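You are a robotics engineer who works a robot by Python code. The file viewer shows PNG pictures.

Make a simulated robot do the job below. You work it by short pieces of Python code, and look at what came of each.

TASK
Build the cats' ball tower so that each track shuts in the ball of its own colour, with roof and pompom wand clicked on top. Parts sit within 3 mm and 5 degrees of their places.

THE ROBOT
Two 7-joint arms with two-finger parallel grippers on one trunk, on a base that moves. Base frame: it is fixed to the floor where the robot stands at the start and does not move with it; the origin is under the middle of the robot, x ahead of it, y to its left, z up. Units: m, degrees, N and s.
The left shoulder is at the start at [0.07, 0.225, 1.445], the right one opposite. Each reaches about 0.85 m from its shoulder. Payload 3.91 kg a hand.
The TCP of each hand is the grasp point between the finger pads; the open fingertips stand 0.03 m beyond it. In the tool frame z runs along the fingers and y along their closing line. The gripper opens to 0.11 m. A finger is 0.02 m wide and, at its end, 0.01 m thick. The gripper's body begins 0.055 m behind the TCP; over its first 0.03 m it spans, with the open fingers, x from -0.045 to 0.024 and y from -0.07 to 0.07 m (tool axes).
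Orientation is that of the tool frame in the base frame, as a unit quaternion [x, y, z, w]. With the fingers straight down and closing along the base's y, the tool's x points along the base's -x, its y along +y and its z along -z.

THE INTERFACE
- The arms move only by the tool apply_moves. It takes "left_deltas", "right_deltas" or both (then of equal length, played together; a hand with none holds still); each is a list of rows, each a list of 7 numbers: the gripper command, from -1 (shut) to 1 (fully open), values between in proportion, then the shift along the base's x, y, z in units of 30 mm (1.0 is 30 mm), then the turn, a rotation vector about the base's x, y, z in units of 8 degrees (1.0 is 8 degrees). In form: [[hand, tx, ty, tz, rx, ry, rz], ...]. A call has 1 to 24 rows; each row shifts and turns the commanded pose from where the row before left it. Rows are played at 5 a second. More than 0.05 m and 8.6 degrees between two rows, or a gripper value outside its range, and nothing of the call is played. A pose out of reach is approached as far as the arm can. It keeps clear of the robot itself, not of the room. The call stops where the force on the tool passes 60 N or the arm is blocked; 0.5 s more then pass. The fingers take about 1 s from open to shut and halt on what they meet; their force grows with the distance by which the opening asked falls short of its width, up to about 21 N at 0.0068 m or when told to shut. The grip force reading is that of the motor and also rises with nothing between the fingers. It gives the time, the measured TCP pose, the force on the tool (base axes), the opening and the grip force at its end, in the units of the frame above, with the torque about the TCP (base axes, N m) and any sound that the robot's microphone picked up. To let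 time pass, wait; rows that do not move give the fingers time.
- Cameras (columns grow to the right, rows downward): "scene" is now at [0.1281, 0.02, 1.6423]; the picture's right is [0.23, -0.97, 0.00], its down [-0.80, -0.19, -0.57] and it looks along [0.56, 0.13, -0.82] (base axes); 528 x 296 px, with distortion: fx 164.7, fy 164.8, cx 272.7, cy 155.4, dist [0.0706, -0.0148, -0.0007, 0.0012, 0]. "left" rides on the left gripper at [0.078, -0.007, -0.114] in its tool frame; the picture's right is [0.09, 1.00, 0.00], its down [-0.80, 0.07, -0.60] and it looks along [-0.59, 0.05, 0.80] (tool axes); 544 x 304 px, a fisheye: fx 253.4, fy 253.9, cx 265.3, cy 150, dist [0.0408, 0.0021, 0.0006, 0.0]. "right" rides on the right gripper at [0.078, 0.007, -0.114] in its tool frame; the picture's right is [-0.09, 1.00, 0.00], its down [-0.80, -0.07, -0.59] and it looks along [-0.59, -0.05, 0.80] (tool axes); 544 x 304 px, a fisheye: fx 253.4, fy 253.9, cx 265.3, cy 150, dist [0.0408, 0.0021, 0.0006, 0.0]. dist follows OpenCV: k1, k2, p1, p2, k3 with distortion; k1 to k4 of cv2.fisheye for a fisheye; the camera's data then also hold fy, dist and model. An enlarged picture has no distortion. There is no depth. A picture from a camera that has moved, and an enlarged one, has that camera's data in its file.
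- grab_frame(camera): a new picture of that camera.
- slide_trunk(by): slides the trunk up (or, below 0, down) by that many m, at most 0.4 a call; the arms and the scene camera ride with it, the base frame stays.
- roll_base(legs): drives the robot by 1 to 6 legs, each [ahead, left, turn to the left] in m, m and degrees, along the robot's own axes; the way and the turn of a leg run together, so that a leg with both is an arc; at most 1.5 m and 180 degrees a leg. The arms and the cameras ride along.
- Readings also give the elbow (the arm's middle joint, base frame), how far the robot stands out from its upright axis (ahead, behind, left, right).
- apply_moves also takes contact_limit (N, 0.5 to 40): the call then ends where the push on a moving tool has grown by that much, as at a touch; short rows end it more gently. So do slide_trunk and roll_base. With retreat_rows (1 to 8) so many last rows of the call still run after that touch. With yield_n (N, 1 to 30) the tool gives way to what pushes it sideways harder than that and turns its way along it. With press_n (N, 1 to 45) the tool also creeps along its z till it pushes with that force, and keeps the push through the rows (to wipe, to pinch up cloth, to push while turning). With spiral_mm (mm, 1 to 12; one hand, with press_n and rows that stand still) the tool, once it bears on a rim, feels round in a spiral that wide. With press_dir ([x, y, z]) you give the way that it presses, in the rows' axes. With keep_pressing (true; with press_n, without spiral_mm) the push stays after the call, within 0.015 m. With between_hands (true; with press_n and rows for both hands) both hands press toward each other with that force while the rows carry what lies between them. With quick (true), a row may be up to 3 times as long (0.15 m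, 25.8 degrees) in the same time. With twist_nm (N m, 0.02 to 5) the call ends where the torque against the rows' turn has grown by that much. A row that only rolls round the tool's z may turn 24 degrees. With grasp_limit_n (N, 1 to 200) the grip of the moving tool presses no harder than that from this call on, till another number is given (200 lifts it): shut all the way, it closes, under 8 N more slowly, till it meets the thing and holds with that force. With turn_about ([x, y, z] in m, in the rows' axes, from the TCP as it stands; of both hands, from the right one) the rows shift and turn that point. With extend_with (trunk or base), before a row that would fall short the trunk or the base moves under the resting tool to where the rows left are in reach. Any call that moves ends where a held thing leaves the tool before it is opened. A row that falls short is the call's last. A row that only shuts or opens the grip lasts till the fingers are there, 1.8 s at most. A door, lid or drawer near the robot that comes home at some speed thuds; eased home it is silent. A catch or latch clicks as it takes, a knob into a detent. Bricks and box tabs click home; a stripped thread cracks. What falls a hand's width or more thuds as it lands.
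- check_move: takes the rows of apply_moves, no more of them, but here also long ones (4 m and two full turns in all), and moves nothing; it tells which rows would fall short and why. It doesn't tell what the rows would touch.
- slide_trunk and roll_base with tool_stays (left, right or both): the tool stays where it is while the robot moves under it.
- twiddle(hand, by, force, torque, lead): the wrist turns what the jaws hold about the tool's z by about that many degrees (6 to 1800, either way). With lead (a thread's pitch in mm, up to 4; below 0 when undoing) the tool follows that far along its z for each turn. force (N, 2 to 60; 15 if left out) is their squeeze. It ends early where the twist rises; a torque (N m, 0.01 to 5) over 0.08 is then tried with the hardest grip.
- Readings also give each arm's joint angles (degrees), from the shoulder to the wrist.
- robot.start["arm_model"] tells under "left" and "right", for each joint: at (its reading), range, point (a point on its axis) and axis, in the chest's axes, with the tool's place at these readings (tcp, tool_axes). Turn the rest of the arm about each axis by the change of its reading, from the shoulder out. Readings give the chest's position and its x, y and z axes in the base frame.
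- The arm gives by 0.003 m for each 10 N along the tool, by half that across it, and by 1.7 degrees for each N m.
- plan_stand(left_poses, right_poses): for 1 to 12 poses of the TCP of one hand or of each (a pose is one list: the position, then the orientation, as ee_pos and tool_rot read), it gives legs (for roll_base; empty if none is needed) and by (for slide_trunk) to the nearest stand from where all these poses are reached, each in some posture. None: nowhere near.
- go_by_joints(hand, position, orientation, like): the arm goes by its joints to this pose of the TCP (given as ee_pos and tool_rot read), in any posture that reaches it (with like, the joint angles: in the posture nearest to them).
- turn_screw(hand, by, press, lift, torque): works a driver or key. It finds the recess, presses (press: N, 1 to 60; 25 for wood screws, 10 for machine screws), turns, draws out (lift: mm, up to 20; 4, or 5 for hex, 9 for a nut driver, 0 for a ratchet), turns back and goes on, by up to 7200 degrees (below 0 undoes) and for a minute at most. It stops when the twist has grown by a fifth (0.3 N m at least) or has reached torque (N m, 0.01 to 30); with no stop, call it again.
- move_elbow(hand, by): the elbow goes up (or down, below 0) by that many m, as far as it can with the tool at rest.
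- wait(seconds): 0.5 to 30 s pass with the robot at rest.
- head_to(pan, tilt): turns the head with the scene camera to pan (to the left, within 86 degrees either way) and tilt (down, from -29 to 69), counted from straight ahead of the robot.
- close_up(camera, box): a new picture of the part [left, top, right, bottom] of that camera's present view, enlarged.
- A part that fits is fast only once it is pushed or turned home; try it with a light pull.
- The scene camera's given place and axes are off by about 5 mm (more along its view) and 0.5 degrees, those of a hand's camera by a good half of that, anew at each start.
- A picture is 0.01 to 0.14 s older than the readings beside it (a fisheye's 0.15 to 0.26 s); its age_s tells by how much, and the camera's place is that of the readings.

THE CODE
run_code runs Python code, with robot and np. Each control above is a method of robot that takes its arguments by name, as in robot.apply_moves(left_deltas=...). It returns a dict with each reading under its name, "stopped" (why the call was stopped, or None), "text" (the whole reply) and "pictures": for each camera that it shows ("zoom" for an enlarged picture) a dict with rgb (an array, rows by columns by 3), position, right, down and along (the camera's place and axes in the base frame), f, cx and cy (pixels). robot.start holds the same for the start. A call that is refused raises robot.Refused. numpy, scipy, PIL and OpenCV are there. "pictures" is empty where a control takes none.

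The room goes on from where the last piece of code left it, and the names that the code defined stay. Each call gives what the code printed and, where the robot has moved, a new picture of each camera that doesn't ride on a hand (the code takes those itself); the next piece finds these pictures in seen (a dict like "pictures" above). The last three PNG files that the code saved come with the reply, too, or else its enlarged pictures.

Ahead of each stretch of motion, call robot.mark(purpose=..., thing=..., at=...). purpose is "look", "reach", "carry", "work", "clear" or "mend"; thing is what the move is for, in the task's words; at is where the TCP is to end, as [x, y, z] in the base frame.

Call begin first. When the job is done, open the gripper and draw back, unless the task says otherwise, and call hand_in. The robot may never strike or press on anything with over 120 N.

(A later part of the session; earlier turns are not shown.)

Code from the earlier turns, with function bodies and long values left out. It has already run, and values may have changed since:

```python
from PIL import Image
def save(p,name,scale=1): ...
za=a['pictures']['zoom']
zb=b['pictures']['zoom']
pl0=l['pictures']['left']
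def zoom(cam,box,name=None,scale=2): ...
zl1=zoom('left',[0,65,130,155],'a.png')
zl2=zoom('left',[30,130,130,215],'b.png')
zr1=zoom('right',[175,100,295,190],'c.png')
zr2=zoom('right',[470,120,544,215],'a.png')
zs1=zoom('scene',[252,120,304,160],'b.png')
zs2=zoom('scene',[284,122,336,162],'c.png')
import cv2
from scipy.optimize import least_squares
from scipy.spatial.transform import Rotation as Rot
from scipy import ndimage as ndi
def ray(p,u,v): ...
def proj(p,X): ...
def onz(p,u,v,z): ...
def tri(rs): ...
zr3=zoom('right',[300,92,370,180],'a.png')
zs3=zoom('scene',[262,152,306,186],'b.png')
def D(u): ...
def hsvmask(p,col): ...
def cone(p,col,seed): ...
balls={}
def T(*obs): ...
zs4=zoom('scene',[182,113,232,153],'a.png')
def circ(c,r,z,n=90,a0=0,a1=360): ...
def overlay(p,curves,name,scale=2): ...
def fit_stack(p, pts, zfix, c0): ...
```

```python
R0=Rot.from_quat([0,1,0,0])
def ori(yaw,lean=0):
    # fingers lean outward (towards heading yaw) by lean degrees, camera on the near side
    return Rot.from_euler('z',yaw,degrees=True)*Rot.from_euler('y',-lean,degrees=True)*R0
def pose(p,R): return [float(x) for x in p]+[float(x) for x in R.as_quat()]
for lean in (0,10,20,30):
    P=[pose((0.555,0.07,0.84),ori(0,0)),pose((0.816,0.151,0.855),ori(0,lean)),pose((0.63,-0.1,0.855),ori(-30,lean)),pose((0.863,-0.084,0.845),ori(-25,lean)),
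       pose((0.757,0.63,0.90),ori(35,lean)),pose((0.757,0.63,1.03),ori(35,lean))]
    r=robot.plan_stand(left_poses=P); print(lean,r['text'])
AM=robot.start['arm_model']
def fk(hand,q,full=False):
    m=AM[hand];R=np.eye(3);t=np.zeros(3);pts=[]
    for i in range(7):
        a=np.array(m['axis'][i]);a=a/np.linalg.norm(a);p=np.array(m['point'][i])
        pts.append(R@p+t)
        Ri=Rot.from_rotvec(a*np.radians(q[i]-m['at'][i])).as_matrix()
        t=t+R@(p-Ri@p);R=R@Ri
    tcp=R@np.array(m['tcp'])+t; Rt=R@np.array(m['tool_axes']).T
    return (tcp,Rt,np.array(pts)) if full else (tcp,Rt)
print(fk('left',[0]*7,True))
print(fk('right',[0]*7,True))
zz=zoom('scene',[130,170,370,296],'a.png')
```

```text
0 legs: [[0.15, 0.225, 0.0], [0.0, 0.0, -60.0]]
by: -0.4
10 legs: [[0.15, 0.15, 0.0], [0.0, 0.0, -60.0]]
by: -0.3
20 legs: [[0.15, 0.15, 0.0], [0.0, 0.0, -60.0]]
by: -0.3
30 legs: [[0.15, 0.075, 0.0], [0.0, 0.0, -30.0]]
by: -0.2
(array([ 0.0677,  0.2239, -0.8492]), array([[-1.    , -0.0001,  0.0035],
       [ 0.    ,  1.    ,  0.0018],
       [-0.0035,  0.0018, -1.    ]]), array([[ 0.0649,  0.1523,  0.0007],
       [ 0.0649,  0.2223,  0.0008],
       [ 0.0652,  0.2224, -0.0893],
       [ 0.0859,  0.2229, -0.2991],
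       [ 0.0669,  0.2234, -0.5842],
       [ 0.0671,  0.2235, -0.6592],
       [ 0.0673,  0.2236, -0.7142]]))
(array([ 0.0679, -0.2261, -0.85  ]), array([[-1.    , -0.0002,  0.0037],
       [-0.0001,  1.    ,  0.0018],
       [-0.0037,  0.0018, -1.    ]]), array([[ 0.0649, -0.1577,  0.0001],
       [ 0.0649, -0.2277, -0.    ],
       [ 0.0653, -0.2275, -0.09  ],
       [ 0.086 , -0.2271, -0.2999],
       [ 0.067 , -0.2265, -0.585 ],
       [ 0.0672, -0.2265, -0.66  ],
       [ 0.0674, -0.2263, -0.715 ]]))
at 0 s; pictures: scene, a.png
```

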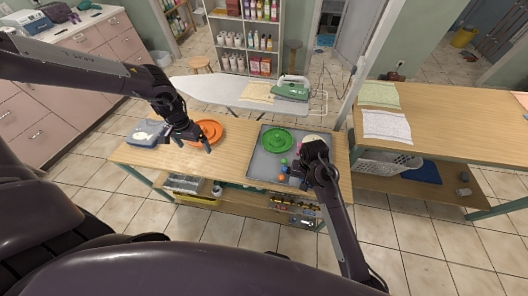

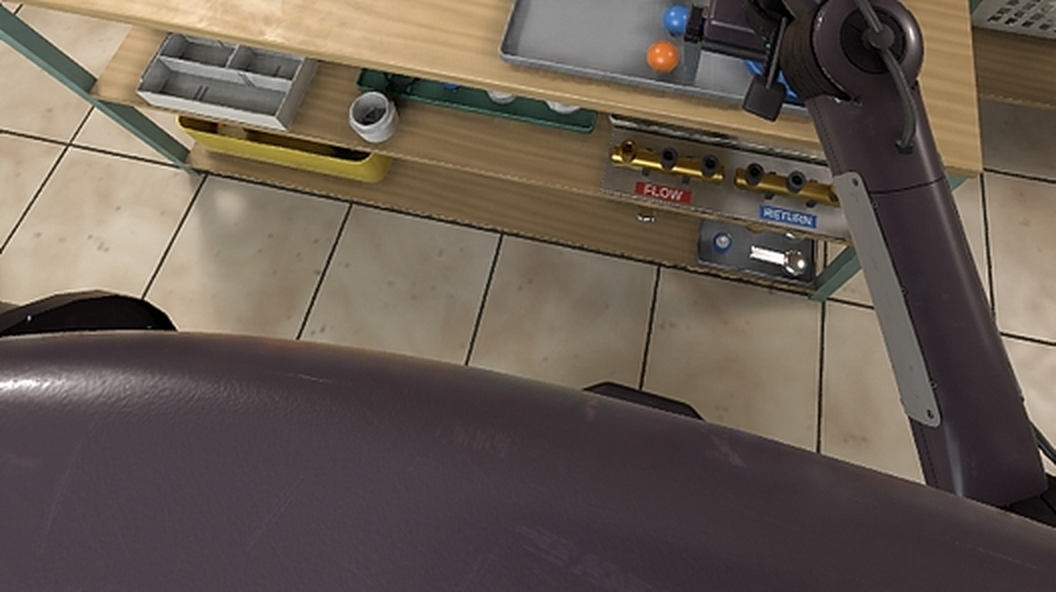

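```python
for z in (0.12,0.2,0.3):
    print(z,[onz(zz,*D(u),z)[:2] for u in [(583,390),(607,381),(688,401),(705,420)]])
print('leg foot',onz(zz,*D((818,300)),0),onz(zz,*D((197,174)),0))
for z in (0.1,0.15,0.2): print('low shelf',z,onz(zz,*D((812,294)),z),onz(zz,*D((500,231)),z))
for z in (0.35,0.45): print('mid shelf',z,onz(zz,*D((850,244)),z),onz(zz,*D((500,178)),z))
def test_stand(bx,by,hd,dz,wps):
    Rb=Rot.from_euler('z',hd,degrees=True)
    cur=np.array(robot.start['left_ee_pos']);cR=Rot.from_quat(robot.start['left_tool_rot'])
    rows=[[1,0,0,-dz/0.03,0,0,0]];cur=cur+[0,0,-dz]
    for p,R in wps:
        q=Rb.inv().apply(np.array(p)-[bx,by,dz]);Rq=Rb.inv()*R
        rows.append([1]+list((q-cur)/0.03)+list((Rq*cR.inv()).as_rotvec(degrees=True)/8));cur=q;cR=Rq
    return robot.check_move(left_deltas=[[float(x) for x in r] for r in rows])
TW=(0.757,0.63)
ya,yt=-35,0
A=[((0.555,0.07,0.95),ori(ya)),((0.555,0.07,0.84),ori(ya)),((0.555,0.07,0.93),ori(ya)),((0.68,0.58,0.95),ori(yt)),((0.68,0.58,0.85),ori(yt)),((0.68,0.58,0.93),ori(yt)),((0.816,0.151,0.95),ori(ya)),((0.816,0.151,0.85),ori(ya)),((0.816,0.151,0.95),ori(ya)),(TW+(0.95,),ori(yt)),(TW+(0.89,),ori(yt)),(TW+(1.0,),ori(yt)),((0.63,-0.1,1.0),ori(ya)),((0.63,-0.1,0.85),ori(ya))]
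B=[((0.863,-0.084,0.98),ori(ya)),((0.863,-0.084,0.84),ori(ya)),((0.863,-0.084,1.0),ori(ya)),(TW+(1.05,),ori(yt)),(TW+(0.98,),ori(yt)),(TW+(1.08,),ori(yt)),((0.747,0,1.0),ori(ya)),((0.747,0,0.86),ori(ya)),((0.747,0,1.0),ori(ya)),(TW+(1.09,),ori(yt)),(TW+(1.03,),ori(yt)),(TW+(1.16,),ori(yt))]
for st in [(0.15,0.2,-60,-0.3),(0.13,0.2,-60,-0.25),(0.13,0.15,-45,-0.3),(0.13,0.15,-45,-0.25),(0.15,0.2,-60,-0.2)]:
    print(st);print('  ',test_stand(*st,A)['text']);print('  ',test_stand(*st,B)['text'])
```

```text
0.12 [array([0.239 , 0.1198]), array([0.2622, 0.0819]), array([ 0.2649, -0.0638]), array([ 0.2437, -0.0977])]
0.2 [array([0.2332, 0.1146]), array([0.2551, 0.0786]), array([ 0.2577, -0.0594]), array([ 0.2376, -0.0915])]
0.3 [array([0.2259, 0.108 ]), array([0.2463, 0.0746]), array([ 0.2487, -0.0539]), array([ 0.23  , -0.0838])]
leg foot [ 0.51   -0.2951  0.    ] [0.4548 1.0719 0.    ]
low shelf 0.1 [ 0.4948 -0.2639  0.1   ] [0.4697 0.3546 0.1   ]
low shelf 0.15 [ 0.4829 -0.2547  0.15  ] [0.4586 0.3437 0.15  ]
low shelf 0.2 [ 0.471  -0.2454  0.2   ] [0.4475 0.3329 0.2   ]
mid shelf 0.35 [ 0.5274 -0.2725  0.35  ] [0.4999 0.3292 0.35  ]
mid shelf 0.45 [ 0.4965 -0.2498  0.45  ] [0.4711 0.3053 0.45  ]
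(0.15, 0.2, -60, -0.3)
   left hand would fall short: row 2, 3, 4, 5, 6, 7, 8 (row 2: joint 7 at its end (1 is at the shoulder); short by 0.015 m and 1.0 degrees; another posture of the arm reaches the last pose; with extend_with the robot looks for a place from which the rows are in reach)
   left hand would fall short: row 2, 3, 4 (row 2: joint 1, 2, 5 at its end (1 is at the shoulder); short by 0.011 m and 1.0 degrees; another posture of the arm reaches the last pose; with extend_with the robot looks for a place from which the rows are in reach)
(0.13, 0.2, -60, -0.25)
   left hand would fall short: row 5, 6, 7 (row 5: joint 2, 5 at its end (1 is at the shoulder); short by 0.204 m and 14.0 degrees; another posture of the arm reaches the last pose; with extend_with the robot looks for a place from which the rows are in reach)
   left hand would fall short: row 2, 3, 4 (row 2: joint 1, 2 at its end (1 is at the shoulder); short by 0.019 m and 2.0 degrees; another posture of the arm reaches the last pose; with extend_with the robot looks for a place from which the rows are in reach)
(0.13, 0.15, -45, -0.3)
   left hand would fall short: row 14, 15 (row 14: joint 2, 5 at its end (1 is at the shoulder); short by 0.015 m and 1.0 degrees; another posture of the arm reaches the last pose; with extend_with the robot looks for a place from which the rows are in reach)
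   left hand would fall short: row 2, 3, 4, 5 (row 2: joint 2, 5 at its end (1 is at the shoulder); short by 0.137 m and 5.0 degrees; another posture of the arm reaches the last pose; with extend_with the robot looks for a place from which the rows are in reach)
(0.13, 0.15, -45, -0.25)
   left hand would fall short: row 14, 15 (row 14: joint 1, 2, 5 at its end (1 is at the shoulder); short by 0.006 m and 0.0 degrees; another posture of the arm reaches the last pose; with extend_with the robot looks for a place from which the rows are in reach)
   left hand would fall short: row 2, 3, 4, 5 (row 2: joint 2, 5 at its end (1 is at the shoulder); short by 0.098 m and 3.0 degrees; another posture of the arm reaches the last pose; with extend_with the robot looks for a place from which the rows are in reach)
(0.15, 0.2, -60, -0.2)
   left hand would fall short: row 5, 6, 7, 8, 15 (row 5: joint 5 at its end (1 is at the shoulder); short by 0.471 m and 32.0 degrees; another posture of the arm reaches the last pose; with extend_with the robot looks for a place from which the rows are in reach)
   left hand would fall short: row 3, 4 (row 3: joint 1, 2 at its end (1 is at the shoulder); short by 0.14 m and 0.0 degrees; another posture of the arm reaches the last pose; with extend_with the robot looks for a place from which the rows are in reach)
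at 0 s; pictures: scene
```

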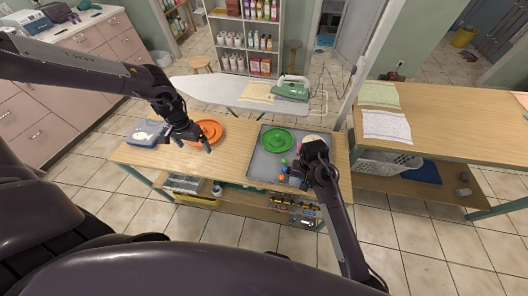

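```python
RNG=np.array(AM['left']['range'])
def fkf(hand):
    m=AM[hand];ax=[np.array(a)/np.linalg.norm(a) for a in m['axis']];pt=[np.array(p) for p in m['point']]
    Ks=[np.array([[0,-a[2],a[1]],[a[2],0,-a[0]],[-a[1],a[0],0]]) for a in ax];K2=[K@K for K in Ks];I=np.eye(3)
    at=np.array(m['at']);tc=np.array(m['tcp']);TA=Rot.from_matrix(np.array(m['tool_axes']).T).as_matrix()
    def f(q):
        R=I;t=np.zeros(3);P=[];A=[];th=np.radians(np.asarray(q)-at)
        for i in range(7):
            P.append(R@pt[i]+t);A.append(R@ax[i])
            Ri=I+np.sin(th[i])*Ks[i]+(1-np.cos(th[i]))*K2[i]
            t=t+R@(pt[i]-Ri@pt[i]);R=R@Ri
        return R@tc+t,R@TA,np.array(P),np.array(A)
    return f
FL=fkf('left')
print(FL([0]*7)[3])
# analytic model: axes at zero from the print above
def ik_sw(p,R,sw,branch):
    S=np.array([0.065,0.2225,0.0]);W=p-0.19*R[:,2];d=W-S;L=np.linalg.norm(d)
    a=np.hypot(0.3,0.02);b=np.hypot(0.36,0.02)
    c=(a*a+b*b-L*L)/(2*a*b)
    if abs(c)>1: return None
    q4=np.pi-np.arccos(c)+np.arctan2(0.02,0.3)+np.arctan2(0.02,0.36)
    R4=Rot.from_rotvec(AX[3]*q4).as_matrix()
    E0=np.array([0.02,0,-0.3]);W0=E0+R4@np.array([-0.02,0,-0.36])
    n=d/L;up=np.array([0,0,1.])-n[2]*n;up/=np.linalg.norm(up);lf=np.cross(up,n)
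    e=np.cos(np.radians(sw))*up+np.sin(np.radians(sw))*lf
    n0=W0/L;e0=E0-(E0@n0)*n0;e0/=np.linalg.norm(e0)
    Rs=np.stack([n,e,np.cross(n,e)],1)@np.stack([n0,e0,np.cross(n0,e0)],1).T
    an=Rot.from_matrix(Rs).as_euler('YXZ',degrees=True)
    if branch: an=np.array([an[0]+180,180-an[1],an[2]+180]);an=(an+180)%360-180
    q=[an[0]*AX[0][1],an[1]*AX[1][0],an[2]*AX[2][2],np.degrees(q4)]
    Rw=(Rs@R4).T@R@np.diag([-1.,1,-1])
    w=Rot.from_matrix(Rw).as_euler('ZYZ',degrees=True)
    if abs(w[0])>90: w=np.array([w[0]+180,-w[1],w[2]+180]);w=(w+180)%360-180
    q+=[w[0]*AX[4][2],w[1]*AX[5][1],w[2]*AX[6][2]]
    return np.array(q),S+Rs@E0
AX=np.round(FL([0]*7)[3])
for sw in (0,10,20,30): print(ik_sw(np.array(AM['left']['tcp']),R0.as_matrix(),sw,1))
```

```text
[[ 0.     -1.     -0.0018]
 [ 1.      0.      0.0035]
 [-0.0034 -0.0018  1.    ]
 [-0.     -1.     -0.0019]
 [ 1.     -0.      0.0034]
 [ 0.0001 -1.     -0.0018]
 [-0.0035 -0.0018  1.    ]]
(array([-45.9369, 159.8773, -18.4157, 102.0031,   0.    ,  28.7649,
       152.9832]), array([0.279 , 0.3316, 0.1808]))
(array([-43.3752, 151.8288, -14.0051, 102.0031,  -0.    ,  29.971 ,
       167.2215]), array([0.2592, 0.3684, 0.1772]))
(array([-41.3471, 143.6253,  -9.6296, 102.0031,  -0.    ,  33.3192,
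       179.1235]), array([0.2381, 0.4031, 0.1668]))
(array([ -39.9362,  135.3136,   -5.0876,  102.0031,   -0.    ,   38.2269,
       -172.1439]), array([0.2164, 0.4347, 0.1498]))
at 0 s; pictures: none, as the robot has not moved
```

```python
SH=np.array([0.065,0.2225,0.0])
def swivel(P):
    n=P[4]-SH;n/=np.linalg.norm(n);up=np.array([0,0,1.])-n[2]*n;up/=np.linalg.norm(up);lf=np.cross(up,n)
    e=P[3]-SH;return np.degrees(np.arctan2(e@lf,e@up))
def ik_sw(p,R,sw,branch):
    W6=p-0.19*R[:,2];z=R[:,2]
    a=np.hypot(0.3,0.02);b=np.hypot(0.285,0.02)
    u=(W6-SH)/np.linalg.norm(W6-SH);ok=False
    for it in range(60):
        W=W6-0.075*u;d=W-SH;L=np.linalg.norm(d)
        c=np.clip((a*a+b*b-L*L)/(2*a*b),-0.99999,1)
        q4=np.pi-np.arccos(c)+np.arctan2(0.02,0.3)+np.arctan2(0.02,0.285)
        R4=np.array([[np.cos(q4),0,-np.sin(q4)],[0,1,0],[np.sin(q4),0,np.cos(q4)]])
        E0=np.array([0.02,0,-0.3]);W0=E0+R4@np.array([-0.02,0,-0.285])
        n=d/L;up=np.array([0,0,1.])-n[2]*n;up/=np.linalg.norm(up);lf=np.cross(up,n)
        e=np.cos(np.radians(sw))*up+np.sin(np.radians(sw))*lf
        n0=W0/np.linalg.norm(W0);e0=E0-(E0@n0)*n0;e0/=np.linalg.norm(e0)
        Rs=np.stack([n,e,np.cross(n,e)],1)@np.stack([n0,e0,np.cross(n0,e0)],1).T
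        Rf=Rs@R4;zf=Rf.T@z
        v=np.array([0,zf[1],zf[2]]);v/=np.linalg.norm(v)+1e-12
        if v[2]>0: v=-v
        un=Rf@v
        if np.linalg.norm(un-u)<2e-3: ok=True;break
        u=u+0.4*(un-u);u/=np.linalg.norm(u)
    if not ok or c<=-0.9999: return None
    an=Rot.from_matrix(Rs).as_euler('YXZ',degrees=True)
    if branch: an=np.array([an[0]+180,180-an[1],an[2]+180]);an=(an+180)%360-180
    w=Rot.from_matrix(Rf.T@R@np.diag([-1.,1,-1])).as_euler('XYZ',degrees=True)
    if abs(w[0])>90: w=np.array([w[0]+180,180-w[1],w[2]+180]);w=(w+180)%360-180
    return np.array([-an[0],an[1],an[2],np.degrees(q4),w[0],-w[1],w[2]]),SH+Rs@E0
print(swivel(FL(AM['left']['at'])[2]))
print(ik_sw(np.array(AM['left']['tcp']),R0.as_matrix(),swivel(FL(AM['left']['at'])[2]),1))
def marg(q): return np.min(np.minimum(q-RNG[:,0],RNG[:,1]-q)[:6])
KEY={'ob':(0.555,0.07,0.84),'gt':(0.816,0.151,0.85),'bt':(0.63,-0.1,0.85),'roof':(0.863,-0.084,0.84),'wand':(0.747,0,0.87),'t0':TW+(0.89,),'t3':TW+(1.05,)}
def mapstand(bx,by,hd,dz,keys=KEY):
    Rb=Rot.from_euler('z',hd,degrees=True)
    print((bx,by,hd,dz));print('      '+' '.join('%3d'%s for s in range(0,200,10)))
    for k,p in keys.items():
        q=Rb.inv().apply(np.array(p)-[bx,by,1.445+dz])-[0.005,0.002,0];Rq=(Rb.inv()*ori(0)).as_matrix();row=[]
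        for sw in range(0,200,10):
            ms=[marg(s[0]) for s in (ik_sw(q,Rq,sw,b) for b in (0,1)) if s is not None]
            row.append('%3d'%max(ms) if ms and max(ms)>0 else '  .')
        print('%5s '%k+' '.join(row))
for st in [(0.17,0.2,-60,-0.3),(0.17,0.15,-45,-0.3),(0.17,0.15,-45,-0.2),(0.17,0.1,-30,-0.3),(0.17,0.15,-45,-0.4)]: mapstand(*st)
```

```text
42.396758858277636
(array([-44.9551, 129.7789,  10.9504,  98.9287, -45.6359,  20.8342,
       127.6142]), array([0.2166, 0.4506, 0.124 ]))
(0.17, 0.2, -60, -0.3)
        0  10  20  30  40  50  60  70  80  90 100 110 120 130 140 150 160 170 180 190
   ob   .   .   .   0   4   4   5   5   6   .   .   .   .   .   .   .   .   .   .   .
   gt   3   4  10  17  24  29  20  12   4   .   .   .   .   .   .   .   .   .   .   .
   bt   .   .   .   .   .   3  14  12   4   .   .   .   .   .   .   .   .   .   .   .
 roof   .   .   .   .   .  10  11   5   1   .   .   .   .   .   .   .   4   7   7   7
 wand   .   .   .   4  11  19  18  10   2   .   .   .   .   .   .   .   .   .   .   .
   t0  15  13  12  11  10  10   9   5   .   .   .   .   .   .   .   .   .   .   .   .
   t3   0   .   0   1   3   1   .   .   .   .   .   .   .   .   .   .   .   .   .   .
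(0.17, 0.15, -45, -0.3)
        0  10  20  30  40  50  60  70  80  90 100 110 120 130 140 150 160 170 180 190
   ob   .   .   .   .   1   8   8   9   6   .   .   .   .   .   .   .   .   .   .   .
   gt   .   .   3   9  16  22  16  10   3   .   .   .   .   .   .   .   .   .   .   .
   bt   .   .   .   .   3  12  20  11   4   .   .   .   .   .   .   .   .   .   .   .
 roof   .   .   .   .   4  11   .   .   .   .   .   .   .   .   .   .   .  11  11  11
 wand   .   .   .   .   1   6  12   9   2   .   .   .   .   .   .   .   .   .   .   .
   t0  20  20  21  22  24  20  11   4   .   .   .   .   .   .   .   .   .   .   .   .
   t3   3   4   7  11   9   .   .   .   .   .   .   .   .   .   .   .   .   .   .   .
(0.17, 0.15, -45, -0.2)
        0  10  20  30  40  50  60  70  80  90 100 110 120 130 140 150 160 170 180 190
   ob   .   .   .   .   .   .   8  20  15   7   .   .   .   .   0   4   7   9  10   9
   gt   .   1   7   6   3   .  11  19  12   6   0   .   .   .   .   .   4   7   9   7
   bt   .   .   .   .   1  10  20  19  12   6   0   .   .   .   .   .   3   7   8   7
 roof   .   .   .   .   .   .   .   .   .   .   .   .   .   .   .   .   .  21  26  21
 wand   .   .   .   .   .   5  17  17  10   4   .   .   .   .   .   .   1   5   6   5
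   t0  34  34  34  34  34  27  19  13   7   2   .   .   .   .   .   .   4   8   9   8
   t3  12  13  14  17  19  14   5   .   .   .   .   .   .   .   .   .   .   .   .   .
(0.17, 0.1, -30, -0.3)
        0  10  20  30  40  50  60  70  80  90 100 110 120 130 140 150 160 170 180 190
   ob   .   .   .   .   .   5  13  14   6   .   .   .   .   .   .   .   .   .   .   .
   gt   .   .   .   .   4   5  13  10   3   .   .   .   .   .   .   .   .   .   .   .
   bt   .   .   .   2  10  18  19  11   3   .   .   .   .   .   .   .   .   .   .   .
 roof   .   .   .   .   .   .   .   .   .   .   .   .   .   .   .   .   .   .  17   .
 wand   .   .   .   .   1  11  16   8   1   .   .   .   .   .   .   .   .   .   .   .
   t0  20  22  26  30  27  17   9   2   .   .   .   .   .   .   .   .   .   .   .   .
   t3   6   8  13  14   0   .   .   .   .   .   .   .   .   .   .   .   .   .   .   .
(0.17, 0.15, -45, -0.4)
        0  10  20  30  40  50  60  70  80  90 100 110 120 130 140 150 160 170 180 190
   ob   .   .   .   .   2   3   4   4   .   .   .   .   .   .   .   .   .   .   .   .
   gt   .   .   .   4  11  18  11   2   .   .   .   .   .   .   .   .   .   .   .   .
   bt   .   .   .   .   6  15  12   3   .   .   .   .   .   .   .   .   .   .   .   .
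 roof   .   .   .   .   4   .   .   .   .   .   .   .   .   .   .   .   .   .   .   .
 wand   .   .   .   .   .   5   9   1   .   .   .   .   .   .   .   .   .   .   .   .
   t0   8   9  11  13  16   9   0   .   .   .   .   .   .   .   .   .   .   .   .   .
   t3   .   2   .   .   .   .   .   .   .   .   .   .   .   .   .   .   .   .   .   .
at 0 s; pictures: none, as the robot has not moved
```

```python
def mapstand2(bx,by,hd,dz,keys):
    Rb=Rot.from_euler('z',hd,degrees=True)
    print((bx,by,hd,dz),'shoulder',Rb.apply(SH)[:2]+[bx,by]);print('       '+' '.join('%3d'%s for s in range(100,200,10)))
    for k,(p,R) in keys.items():
        q=Rb.inv().apply(np.array(p)-[bx,by,1.445+dz])-[0.005,0.002,0];Rq=(Rb.inv()*R).as_matrix();row=[];best=(-99,None)
        for sw in range(100,200,10):
            s=ik_sw(q,Rq,sw,0);m=marg(s[0]) if s is not None else -1
            if m>best[0] and s is not None: best=(m,s[0])
            row.append('%3d'%m if m>0 else '  .')
        print('%6s '%k+' '.join(row),None if best[1] is None else np.round(best[1]))
def keys(l):
    return {'ob':((0.555,0.07,0.84),ori(-30,l)),'ob+':((0.555,0.07,0.92),ori(-30,l)),'mid':((0.66,0.33,0.93),ori(10,l)),'gt':((0.816,0.151,0.85),ori(-10,l)),'bt':((0.63,-0.1,0.85),ori(-40,l)),'bt+':((0.63,-0.1,1.0),ori(-40,l)),'mid2':((0.7,0.25,1.01),ori(0,l)),'roof':((0.863,-0.084,0.84),ori(0,l)),'roof2':((0.863,-0.084,0.84),ori(-75,l)),'wand':((0.747,0,0.835),ori(-30,48)),'t0':(TW+(0.89,),ori(35,l)),'t2':(TW+(1.03,),ori(35,l)),'t3':(TW+(1.06,),ori(35,48))}
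for st in [(0.15,0.2,-60,-0.2),(0.15,0.15,-45,-0.2),(0.15,0.15,-45,-0.15),(0.15,0.08,-30,-0.2)]: mapstand2(*st,keys(25))
```

```text
(0.15, 0.2, -60, -0.2) shoulder [0.3752 0.255 ]
       100 110 120 130 140 150 160 170 180 190
    ob  11  10   .   8   8   9   9  10  10  11 [-13.  65. -21. 133. -63. -65. 146.]
   ob+   .   .   .   .   .   .   .   .   .   . None
   mid   .   .   .   .   .   4   3   .   .   . [-33.  -3.  44. 140.  79. -97. -43.]
    gt  24  20  17  14  13  14  21  30  22  20 [ -4.   7.  49. 104. -40. -79.  44.]
    bt  17  13  10   8   7  11  31  30  15   8 [  2.  16.   1. 105. -52. -81.  75.]
   bt+   .   .   .   .   2   5   7   7   7   5 [   9.    9.   -1.  121.    1. -107.   21.]
  mid2   .   .   .   .   1   0   0   0   .   0 [ -32.   18.   41.  143.   56. -113.  -14.]
  roof  20  20  22  26  33  39  36  36  30  25 [ 29.  29.  -3.  64. -32. -76.  84.]
 roof2  28  24  21  19  18  18  19  22  27  38 [ 32.  16.  39.  58. -46. -73. -11.]
  wand  34  34  34  34  34  34  32  24  17  11 [-20.  16.   9. 110.  10. -49.  24.]
    t0   .   2  10  12  10   9   9  12  25  31 [  3.  22. 105.  89.  39. -83. -51.]
    t2   .   .   .   .   .   .   4   8  10  10 [  -1.   30.  112.  100.  -11. -105.   -6.]
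    t3   .   .   1   9   9   5   1   .   .   . [-49.  16. 110. 107. -74. -49.  92.]
(0.15, 0.15, -45, -0.2) shoulder [0.3533 0.2614]
       100 110 120 130 140 150 160 170 180 190
    ob  13  13  13  12  10  11  11  12  12  13 [ -1.  58. -32. 130. -64. -65. 133.]
   ob+   .   .   0   .   .   .   .   .   .   . [  4.  54. -57. 141.  84. -95.   0.]
   mid   .   .   .   .   .   7   6   .   .   . [-30.   8.  31. 137.  75. -97. -38.]
    gt  24  20  18  16  15  17  24  33  24  19 [  1.  10.  32. 100. -36. -79.  41.]
    bt  19  15  12  11  10  14  31  30  20  12 [ 10.  15. -13. 102. -52. -79.  74.]
   bt+   .   .   .   .   2   5   8   8   8   6 [  14.    6.  -15.  118.    3. -106.   17.]
  mid2   .   .   .   .   0   2   4   4   3   4 [ -15.   11.   33.  140.   29. -111.   -7.]
  roof  23  23  26  30  39  41  36  28  23  18 [ 39.  20. -18.  57. -28. -73.  80.]
 roof2  28  25  22  21  21  21  23  26  33  31 [ 40.  15.  17.  47. -51. -64.  -2.]
  wand  38  38  38  38  38  38  36  28  21  14 [-11.  21.  -5. 106.   6. -49.  26.]
    t0   0   8  16  13  11  11  12  17  34  33 [ -3.  23.  97.  85. -48. -81.  33.]
    t2   .   .   .   .   .   .   5   9  11  11 [   2.   31.   87.   97.   13. -104.  -19.]
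    t3   .   .   4  13  10   7   4   2   2   9 [-52.  30.  95. 105. -69. -46.  98.]
(0.15, 0.15, -45, -0.15) shoulder [0.3533 0.2614]
       100 110 120 130 140 150 160 170 180 190
    ob  19  19  19  18  18  19  19  19  19  19 [-35.   2. -11. 124.  33. -63.  -8.]
   ob+   6   0   .   .   .   6   .   .   .   . [ 33.  64. -62. 134. -77. -57. 160.]
   mid   2  10   7   0   .   .   .   .   .   . [-55.  31.  51. 131. -71. -51. 121.]
    gt  34  32  31  32  35  41  38  30  24  18 [ -4.  24.  21.  92. -42. -66.  62.]
    bt  30  29  29  31  37  43  37  30  22  15 [  9.  21. -23.  97. -34. -71.  65.]
   bt+   1   .   .   .   6  12  15  17  16  13 [  9.   7. -15. 115.   2. -98.  19.]
  mid2   .   .   .   1   9   8   7   7   7   7 [ -25.   26.   19.  134.   70. -105.  -24.]
  roof  31  33  37  40  44  40  34  29  23  19 [ 43.  22. -30.  46. -30. -62.  88.]
 roof2  30  28  27  27  27  29  31  34  36  31 [ 40.  14.  16.  40. -40. -59. -13.]
  wand  46  46  46  46  46  42  35  28  21  14 [ -4.  41. -27.  98.   9. -44.  52.]
    t0   6  13  20  24  24  26  31  41  39  39 [ -9.  21.  91.  80. -42. -71.  34.]
    t2   .   .   1   .   .   .   .  15  18  18 [  2.  26.  85.  95.  21. -97. -27.]
    t3   .   0   9  18  24  23  24  26  35  36 [  7.  16.  99. 108. -29. -75.   9.]
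(0.15, 0.08, -30, -0.2) shoulder [0.3175 0.2402]
       100 110 120 130 140 150 160 170 180 190
    ob  14  14  14  14  13  12  12  12  12  13 [ -7.  50. -25. 129. -57. -64. 105.]
   ob+   0   .   .   .   .   .   .   .   .   . [ 52.  62. -71. 139. -84. -46. 159.]
   mid   7   1   .   .   .   5  13  12  11   6 [-18.   9.  26. 130.  63. -98. -40.]
    gt  26  23  20  18  18  20  26  35  26  18 [  9.  12.  20.  93. -41. -77.  42.]
    bt  22  18  15  13  13  16  26  29  21  11 [  4.   7. -21. 104. -16. -81.  29.]
   bt+   .   .   .   .   1   5   8   9   9   8 [  16.    3.  -25.  116.   11. -105.    6.]
  mid2   .   .   .   .   .   1   3   5   5   5 [   1.    1.   32.  133.    2. -109.   -3.]
  roof  26  27  30  34  37  34  29  22  16  11 [ 51.  14. -38.  46. -41. -63.  93.]
 roof2  25  23  21  21  21  23  26  29  30  25 [ 48.   8.   7.  36. -47. -62.  -9.]
  wand  41  41  41  41  41  41  37  30  22  15 [ 27.  54. -60. 102.  -5. -45.  77.]
    t0  14  21  19  17  17  18  22  30  35  35 [ 18.  24.  71.  77.  30. -79. -39.]
    t2   .   0   .   .   .   .   3  13  15  15 [  14.   35.   67.   87.   15. -100.  -20.]
    t3   .   0  12  19  16  15  14  16  24  34 [ 14.  24.  79. 101. -25. -80.   8.]
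at 0 s; pictures: none, as the robot has not moved
```

```python
def brief(r):
    global ST
    ST=r
    print('t',r.get('clock'),'stopped',r['stopped'],'pos',r['left_ee_pos'],'F',r['left_contact_force'],'T',r['left_wrist_torque'],'w',r['left_width'],'ff',r['left_finger_force'],'q',r['left_joint angles'])
robot.mark(purpose='reach',thing='orange ball',at=[0.555,0.07,0.84])
r=robot.roll_base(legs=[[0.0675,0.1723,-45]]);print(r['text']);ST=r
p=robot.grab_frame(camera='left')['pictures']['left'];save(p,'l.png',2);pl1=p
```

```text
clock: 2.6
left_ee_pos: [0.747, 0.1027, 1.1261]
left_tool_rot: [0.386, 0.923, -0.001, -0.002]
left_contact_force: [-0.4, -0.4, 0.4]
left_wrist_torque: [-0.02, 0.0, -0.01]
left_width: 0.1102
left_finger_force: 0.1
left_joint angles: [-45.2, 129.5, 11.0, 99.2, -45.5, 20.4, 127.7]
left_elbow: [0.6018, 0.2879, 1.5675]
right_ee_pos: [0.4168, -0.2051, 1.0544]
right_tool_rot: [0.386, 0.923, 0.0, -0.001]
right_contact_force: [0.0, 0.8, -0.6]
right_wrist_torque: [0.01, 0.0, -0.01]
right_width: 0.11
right_finger_force: 0.0
right_joint angles: [7.9, -5.0, -26.4, 99.1, -3.0, -108.3, 29.6]
right_elbow: [0.0829, -0.0958, 1.1504]
trunk travel left (down, up): [-0.94, 0.0]
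robot x, y, heading: [0.1266, 0.1339, -45.3]
stands out: [0.508, 0.265, 0.532, 0.282]
chest position: [0.1312, 0.1287, 1.4447]
chest axes: [[0.7032, -0.711, -0.0028], [0.711, 0.7032, -0.0014], [0.0029, -0.001, 1.0]]
head pan, tilt: [13.2, 54.8]
at 3 s; pictures: scene, l.png
```

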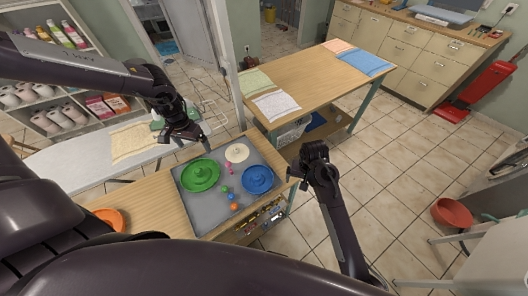

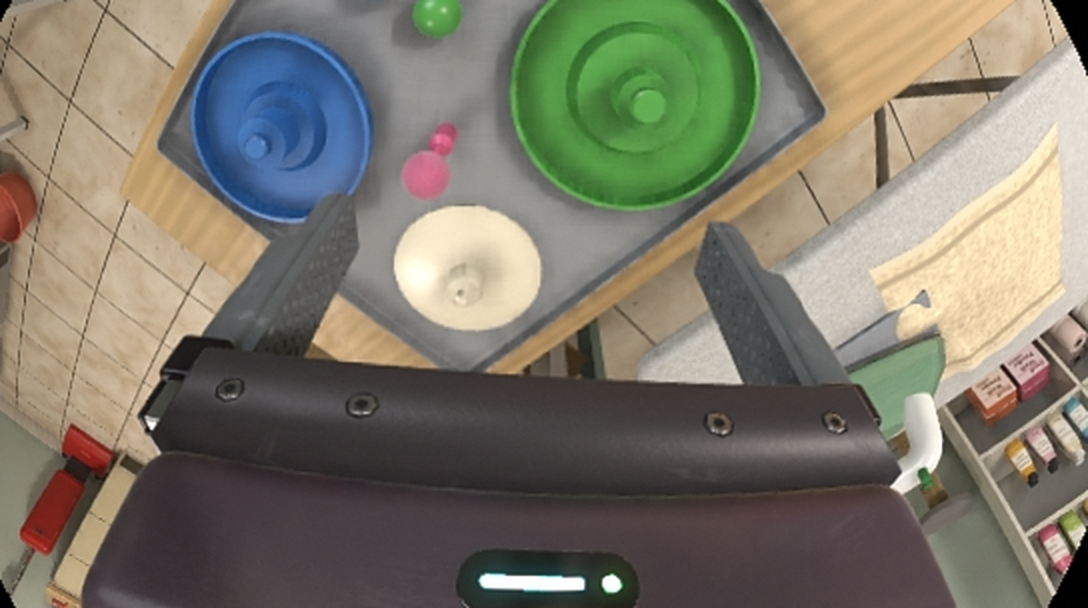

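```python
L1={'blue':zoom('left',[90,12,192,114]),'green':zoom('left',[250,0,384,110]),'roof':zoom('left',[190,95,278,172],'a.png'),'wand':zoom('left',[185,52,245,108],'b.png'),'gball':zoom('left',[195,0,245,40])}
S1={'blue':zoom('scene',[236,160,282,200]),'green':zoom('scene',[176,154,226,196]),'roof':zoom('scene',[212,140,262,180],'c.png'),'balls':zoom('scene',[208,180,252,216])}
```

```text
at 3 s; pictures: a.png, b.png, c.png
```

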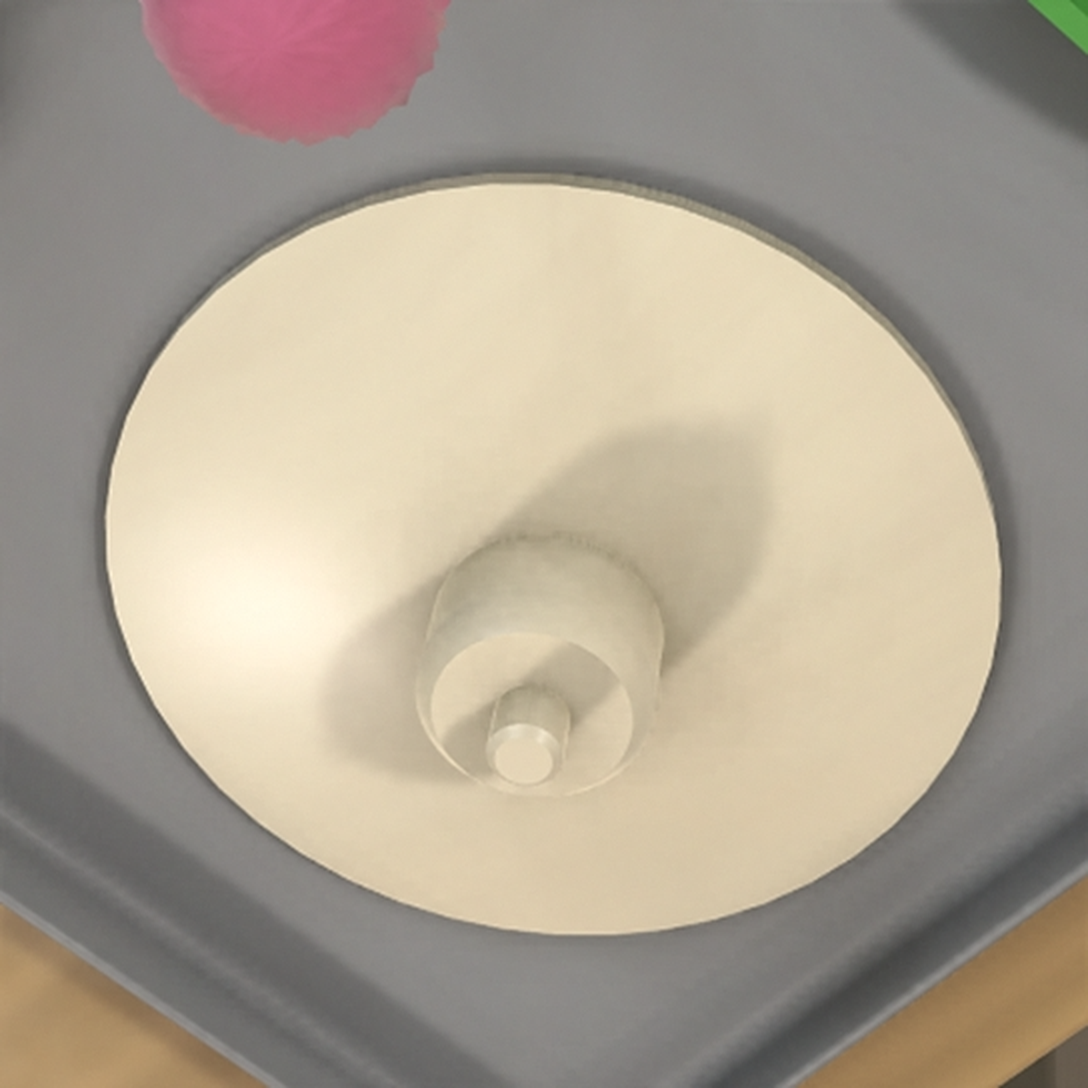

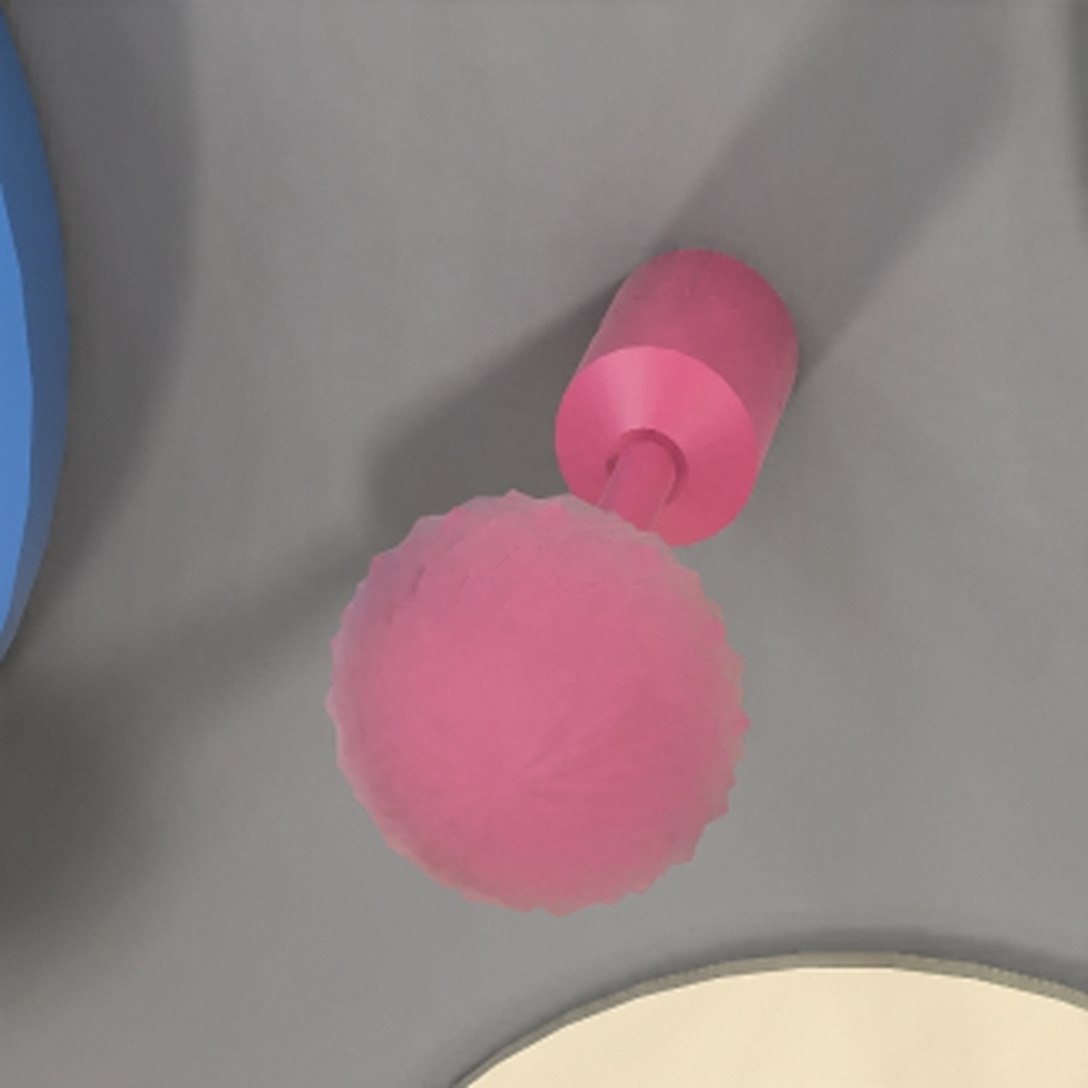

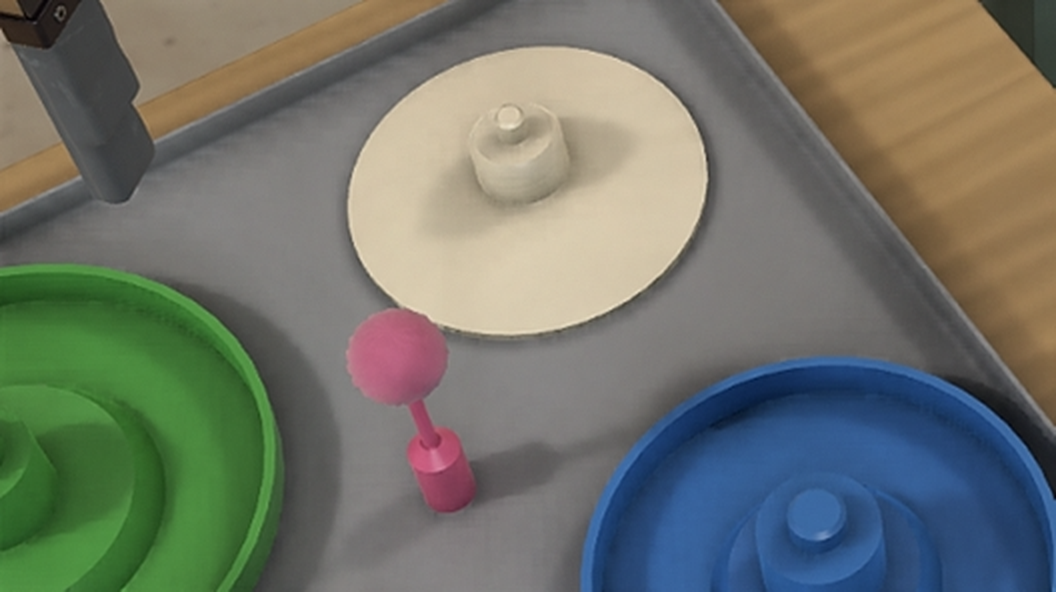

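```python
save(L1['blue'],'a.png',2);save(L1['green'],'b.png',2);save(S1['green'],'c.png',2)
def camtool(p,st,hand='left'):
    R=Rot.from_quat(st[hand+'_tool_rot']).inv()
    return R.apply(p['position']-st[hand+'_ee_pos']),R.apply(p['right']),R.apply(p['along'])
print(camtool(pl0,robot.start));print(camtool(pl1,ST));ST1=ST
print(T((zl2,(533,693)),(L1['roof'],(523,760))))
print(T((zs2,(608,240)),(S1['roof'],(508,114))))
print(T((zl2,(528,575)),(L1['wand'],(538,703))))
```

```text
(array([ 0.0796, -0.0054, -0.1144]), array([ 0.0912,  0.9958, -0.001 ]), array([-0.5937,  0.0552,  0.8028]))
(array([ 0.0805, -0.0067, -0.1122]), array([ 0.0889,  0.9961, -0.0022]), array([-0.5943,  0.0548,  0.8024]))
(array([ 0.8597, -0.0758,  0.8595]), [0.5854606635864481, 0.5854606635867298])
(array([ 0.9225, -0.0946,  0.7793]), [0.7905199070378092, 0.7905199070376636])
(array([0.7416, 0.0125, 0.9097]), [0.41240399270711187, 0.41240399270708095])
at 3 s; pictures: a.png, b.png, c.png
```

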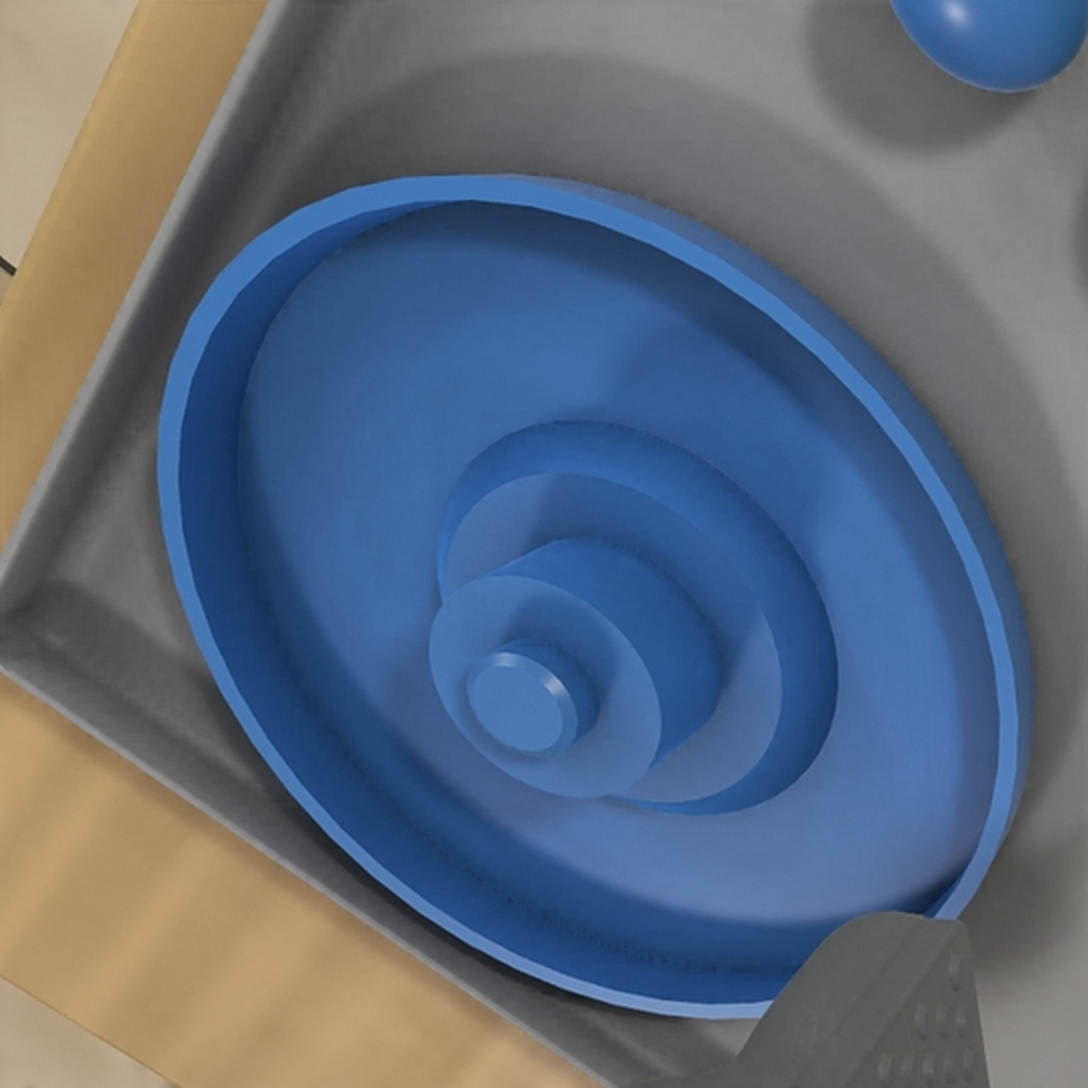

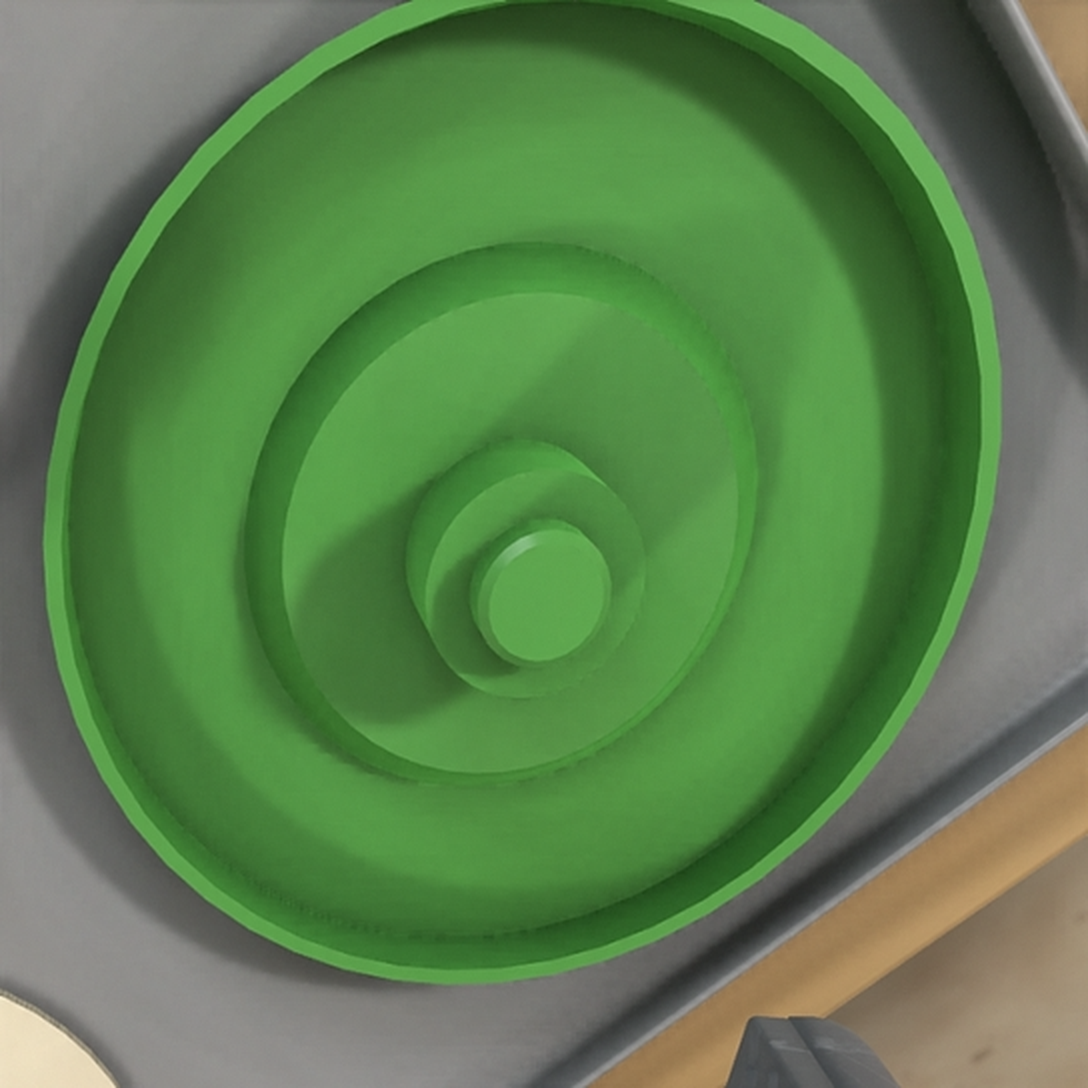

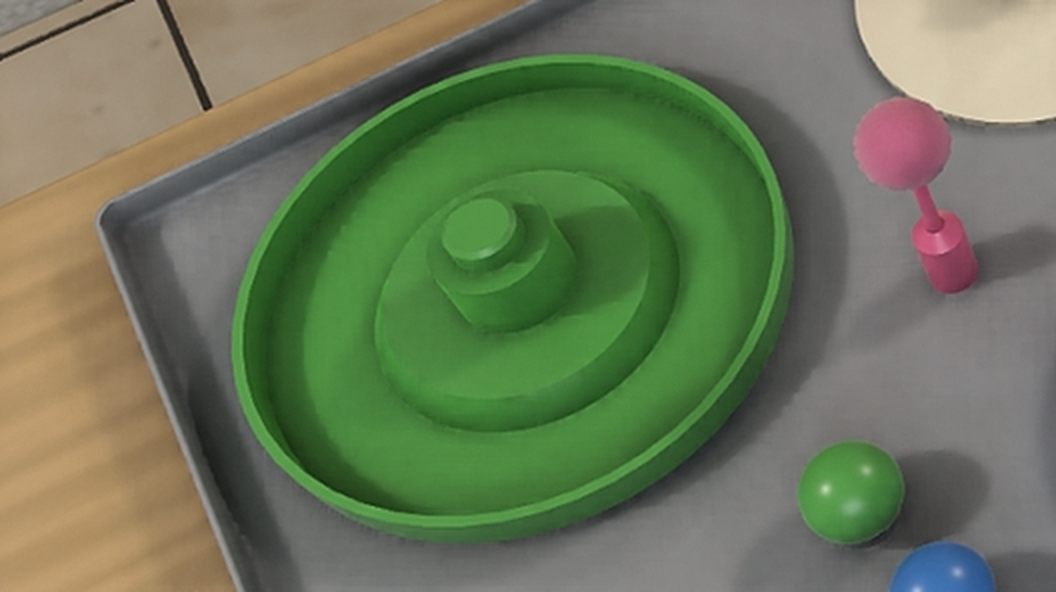

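```python
def chest_pose(p,R,st=None):
    st=st or ST
    A=np.array(st['chest axes']);return A@(np.array(p)-st['chest position']),Rot.from_matrix(A@R.as_matrix()).as_matrix()
Rg=ori(-10,10)
pre=np.array([0.548,0.073,0.905+0.16])
for sw in (130,140,150,160,170,180): print(sw,ik_sw(*chest_pose(pre,Rg),sw,0))
print('tray wall',onz(S1['balls'],*D((500,500)),0.815),onz(zs3,*D((480,535)),0.815),onz(zr3,*D((300,50)),0.815))
q=ik_sw(*chest_pose(pre,Rg),160,0)[0]
robot.mark(purpose='reach',thing='orange ball',at=[0.555,0.07,0.84])
r=robot.go_by_joints(hand='left',position=pre.tolist(),orientation=Rg.as_quat().tolist(),like=q.tolist());brief(r);print(r['left_elbow'])
pl2=robot.grab_frame(camera='left')['pictures']['left'];save(pl2,'l.png',2);print(camtool(pl2,ST));ST2=ST
print(Rg.inv().apply(pl2['position']-pre))
```

```text
130 (array([  -4.9217,   42.897 ,  -37.5818,  127.5575,   81.4827, -109.1224,
          3.2154]), array([ 0.0612,  0.4178, -0.2286]))
140 (array([ -12.7145,   35.6915,  -27.2333,  129.041 ,   67.3025, -105.3687,
          7.5892]), array([ 0.0275,  0.3901, -0.2468]))
150 (array([ -19.0477,   27.1767,  -17.5945,  130.5431,   49.3063, -102.1745,
         14.5782]), array([-0.005 ,  0.3541, -0.2611]))
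160 (array([-23.5167,  17.2219,  -8.0809, 131.792 ,  26.7224, -99.941 ,
        24.4761]), array([-0.0315,  0.3086, -0.2714]))
170 (array([-25.0462,   6.2439,   1.347 , 132.3014,   0.7503, -99.0971,
        36.456 ]), array([-0.0431,  0.2556, -0.2786]))
180 (array([-23.2113,  -4.4737,  10.3089, 131.8616, -24.8399, -99.8235,
        48.2741]), array([-0.0349,  0.2027, -0.2829]))
tray wall [0.5556 0.1063 0.815 ] [0.5238 0.0642 0.815 ] [0.5236 0.0403 0.815 ]
t 7.8 stopped None pos [0.5491, 0.0743, 1.0662] F [0.0, 0.0, 0.0] T [-0.02, -0.01, -0.01] w 0.1102 ff 0.0 q [-24.6, 17.0, -7.8, 132.4, 25.1, -99.7, 25.8]
[0.3261, 0.3711, 1.1778]
(array([ 0.0797, -0.0068, -0.1123]), array([ 0.0881,  0.9961, -0.0014]), array([-0.5911,  0.0534,  0.8049]))
[ 0.0787 -0.0057 -0.1133]
at 8 s; pictures: scene, l.png
```

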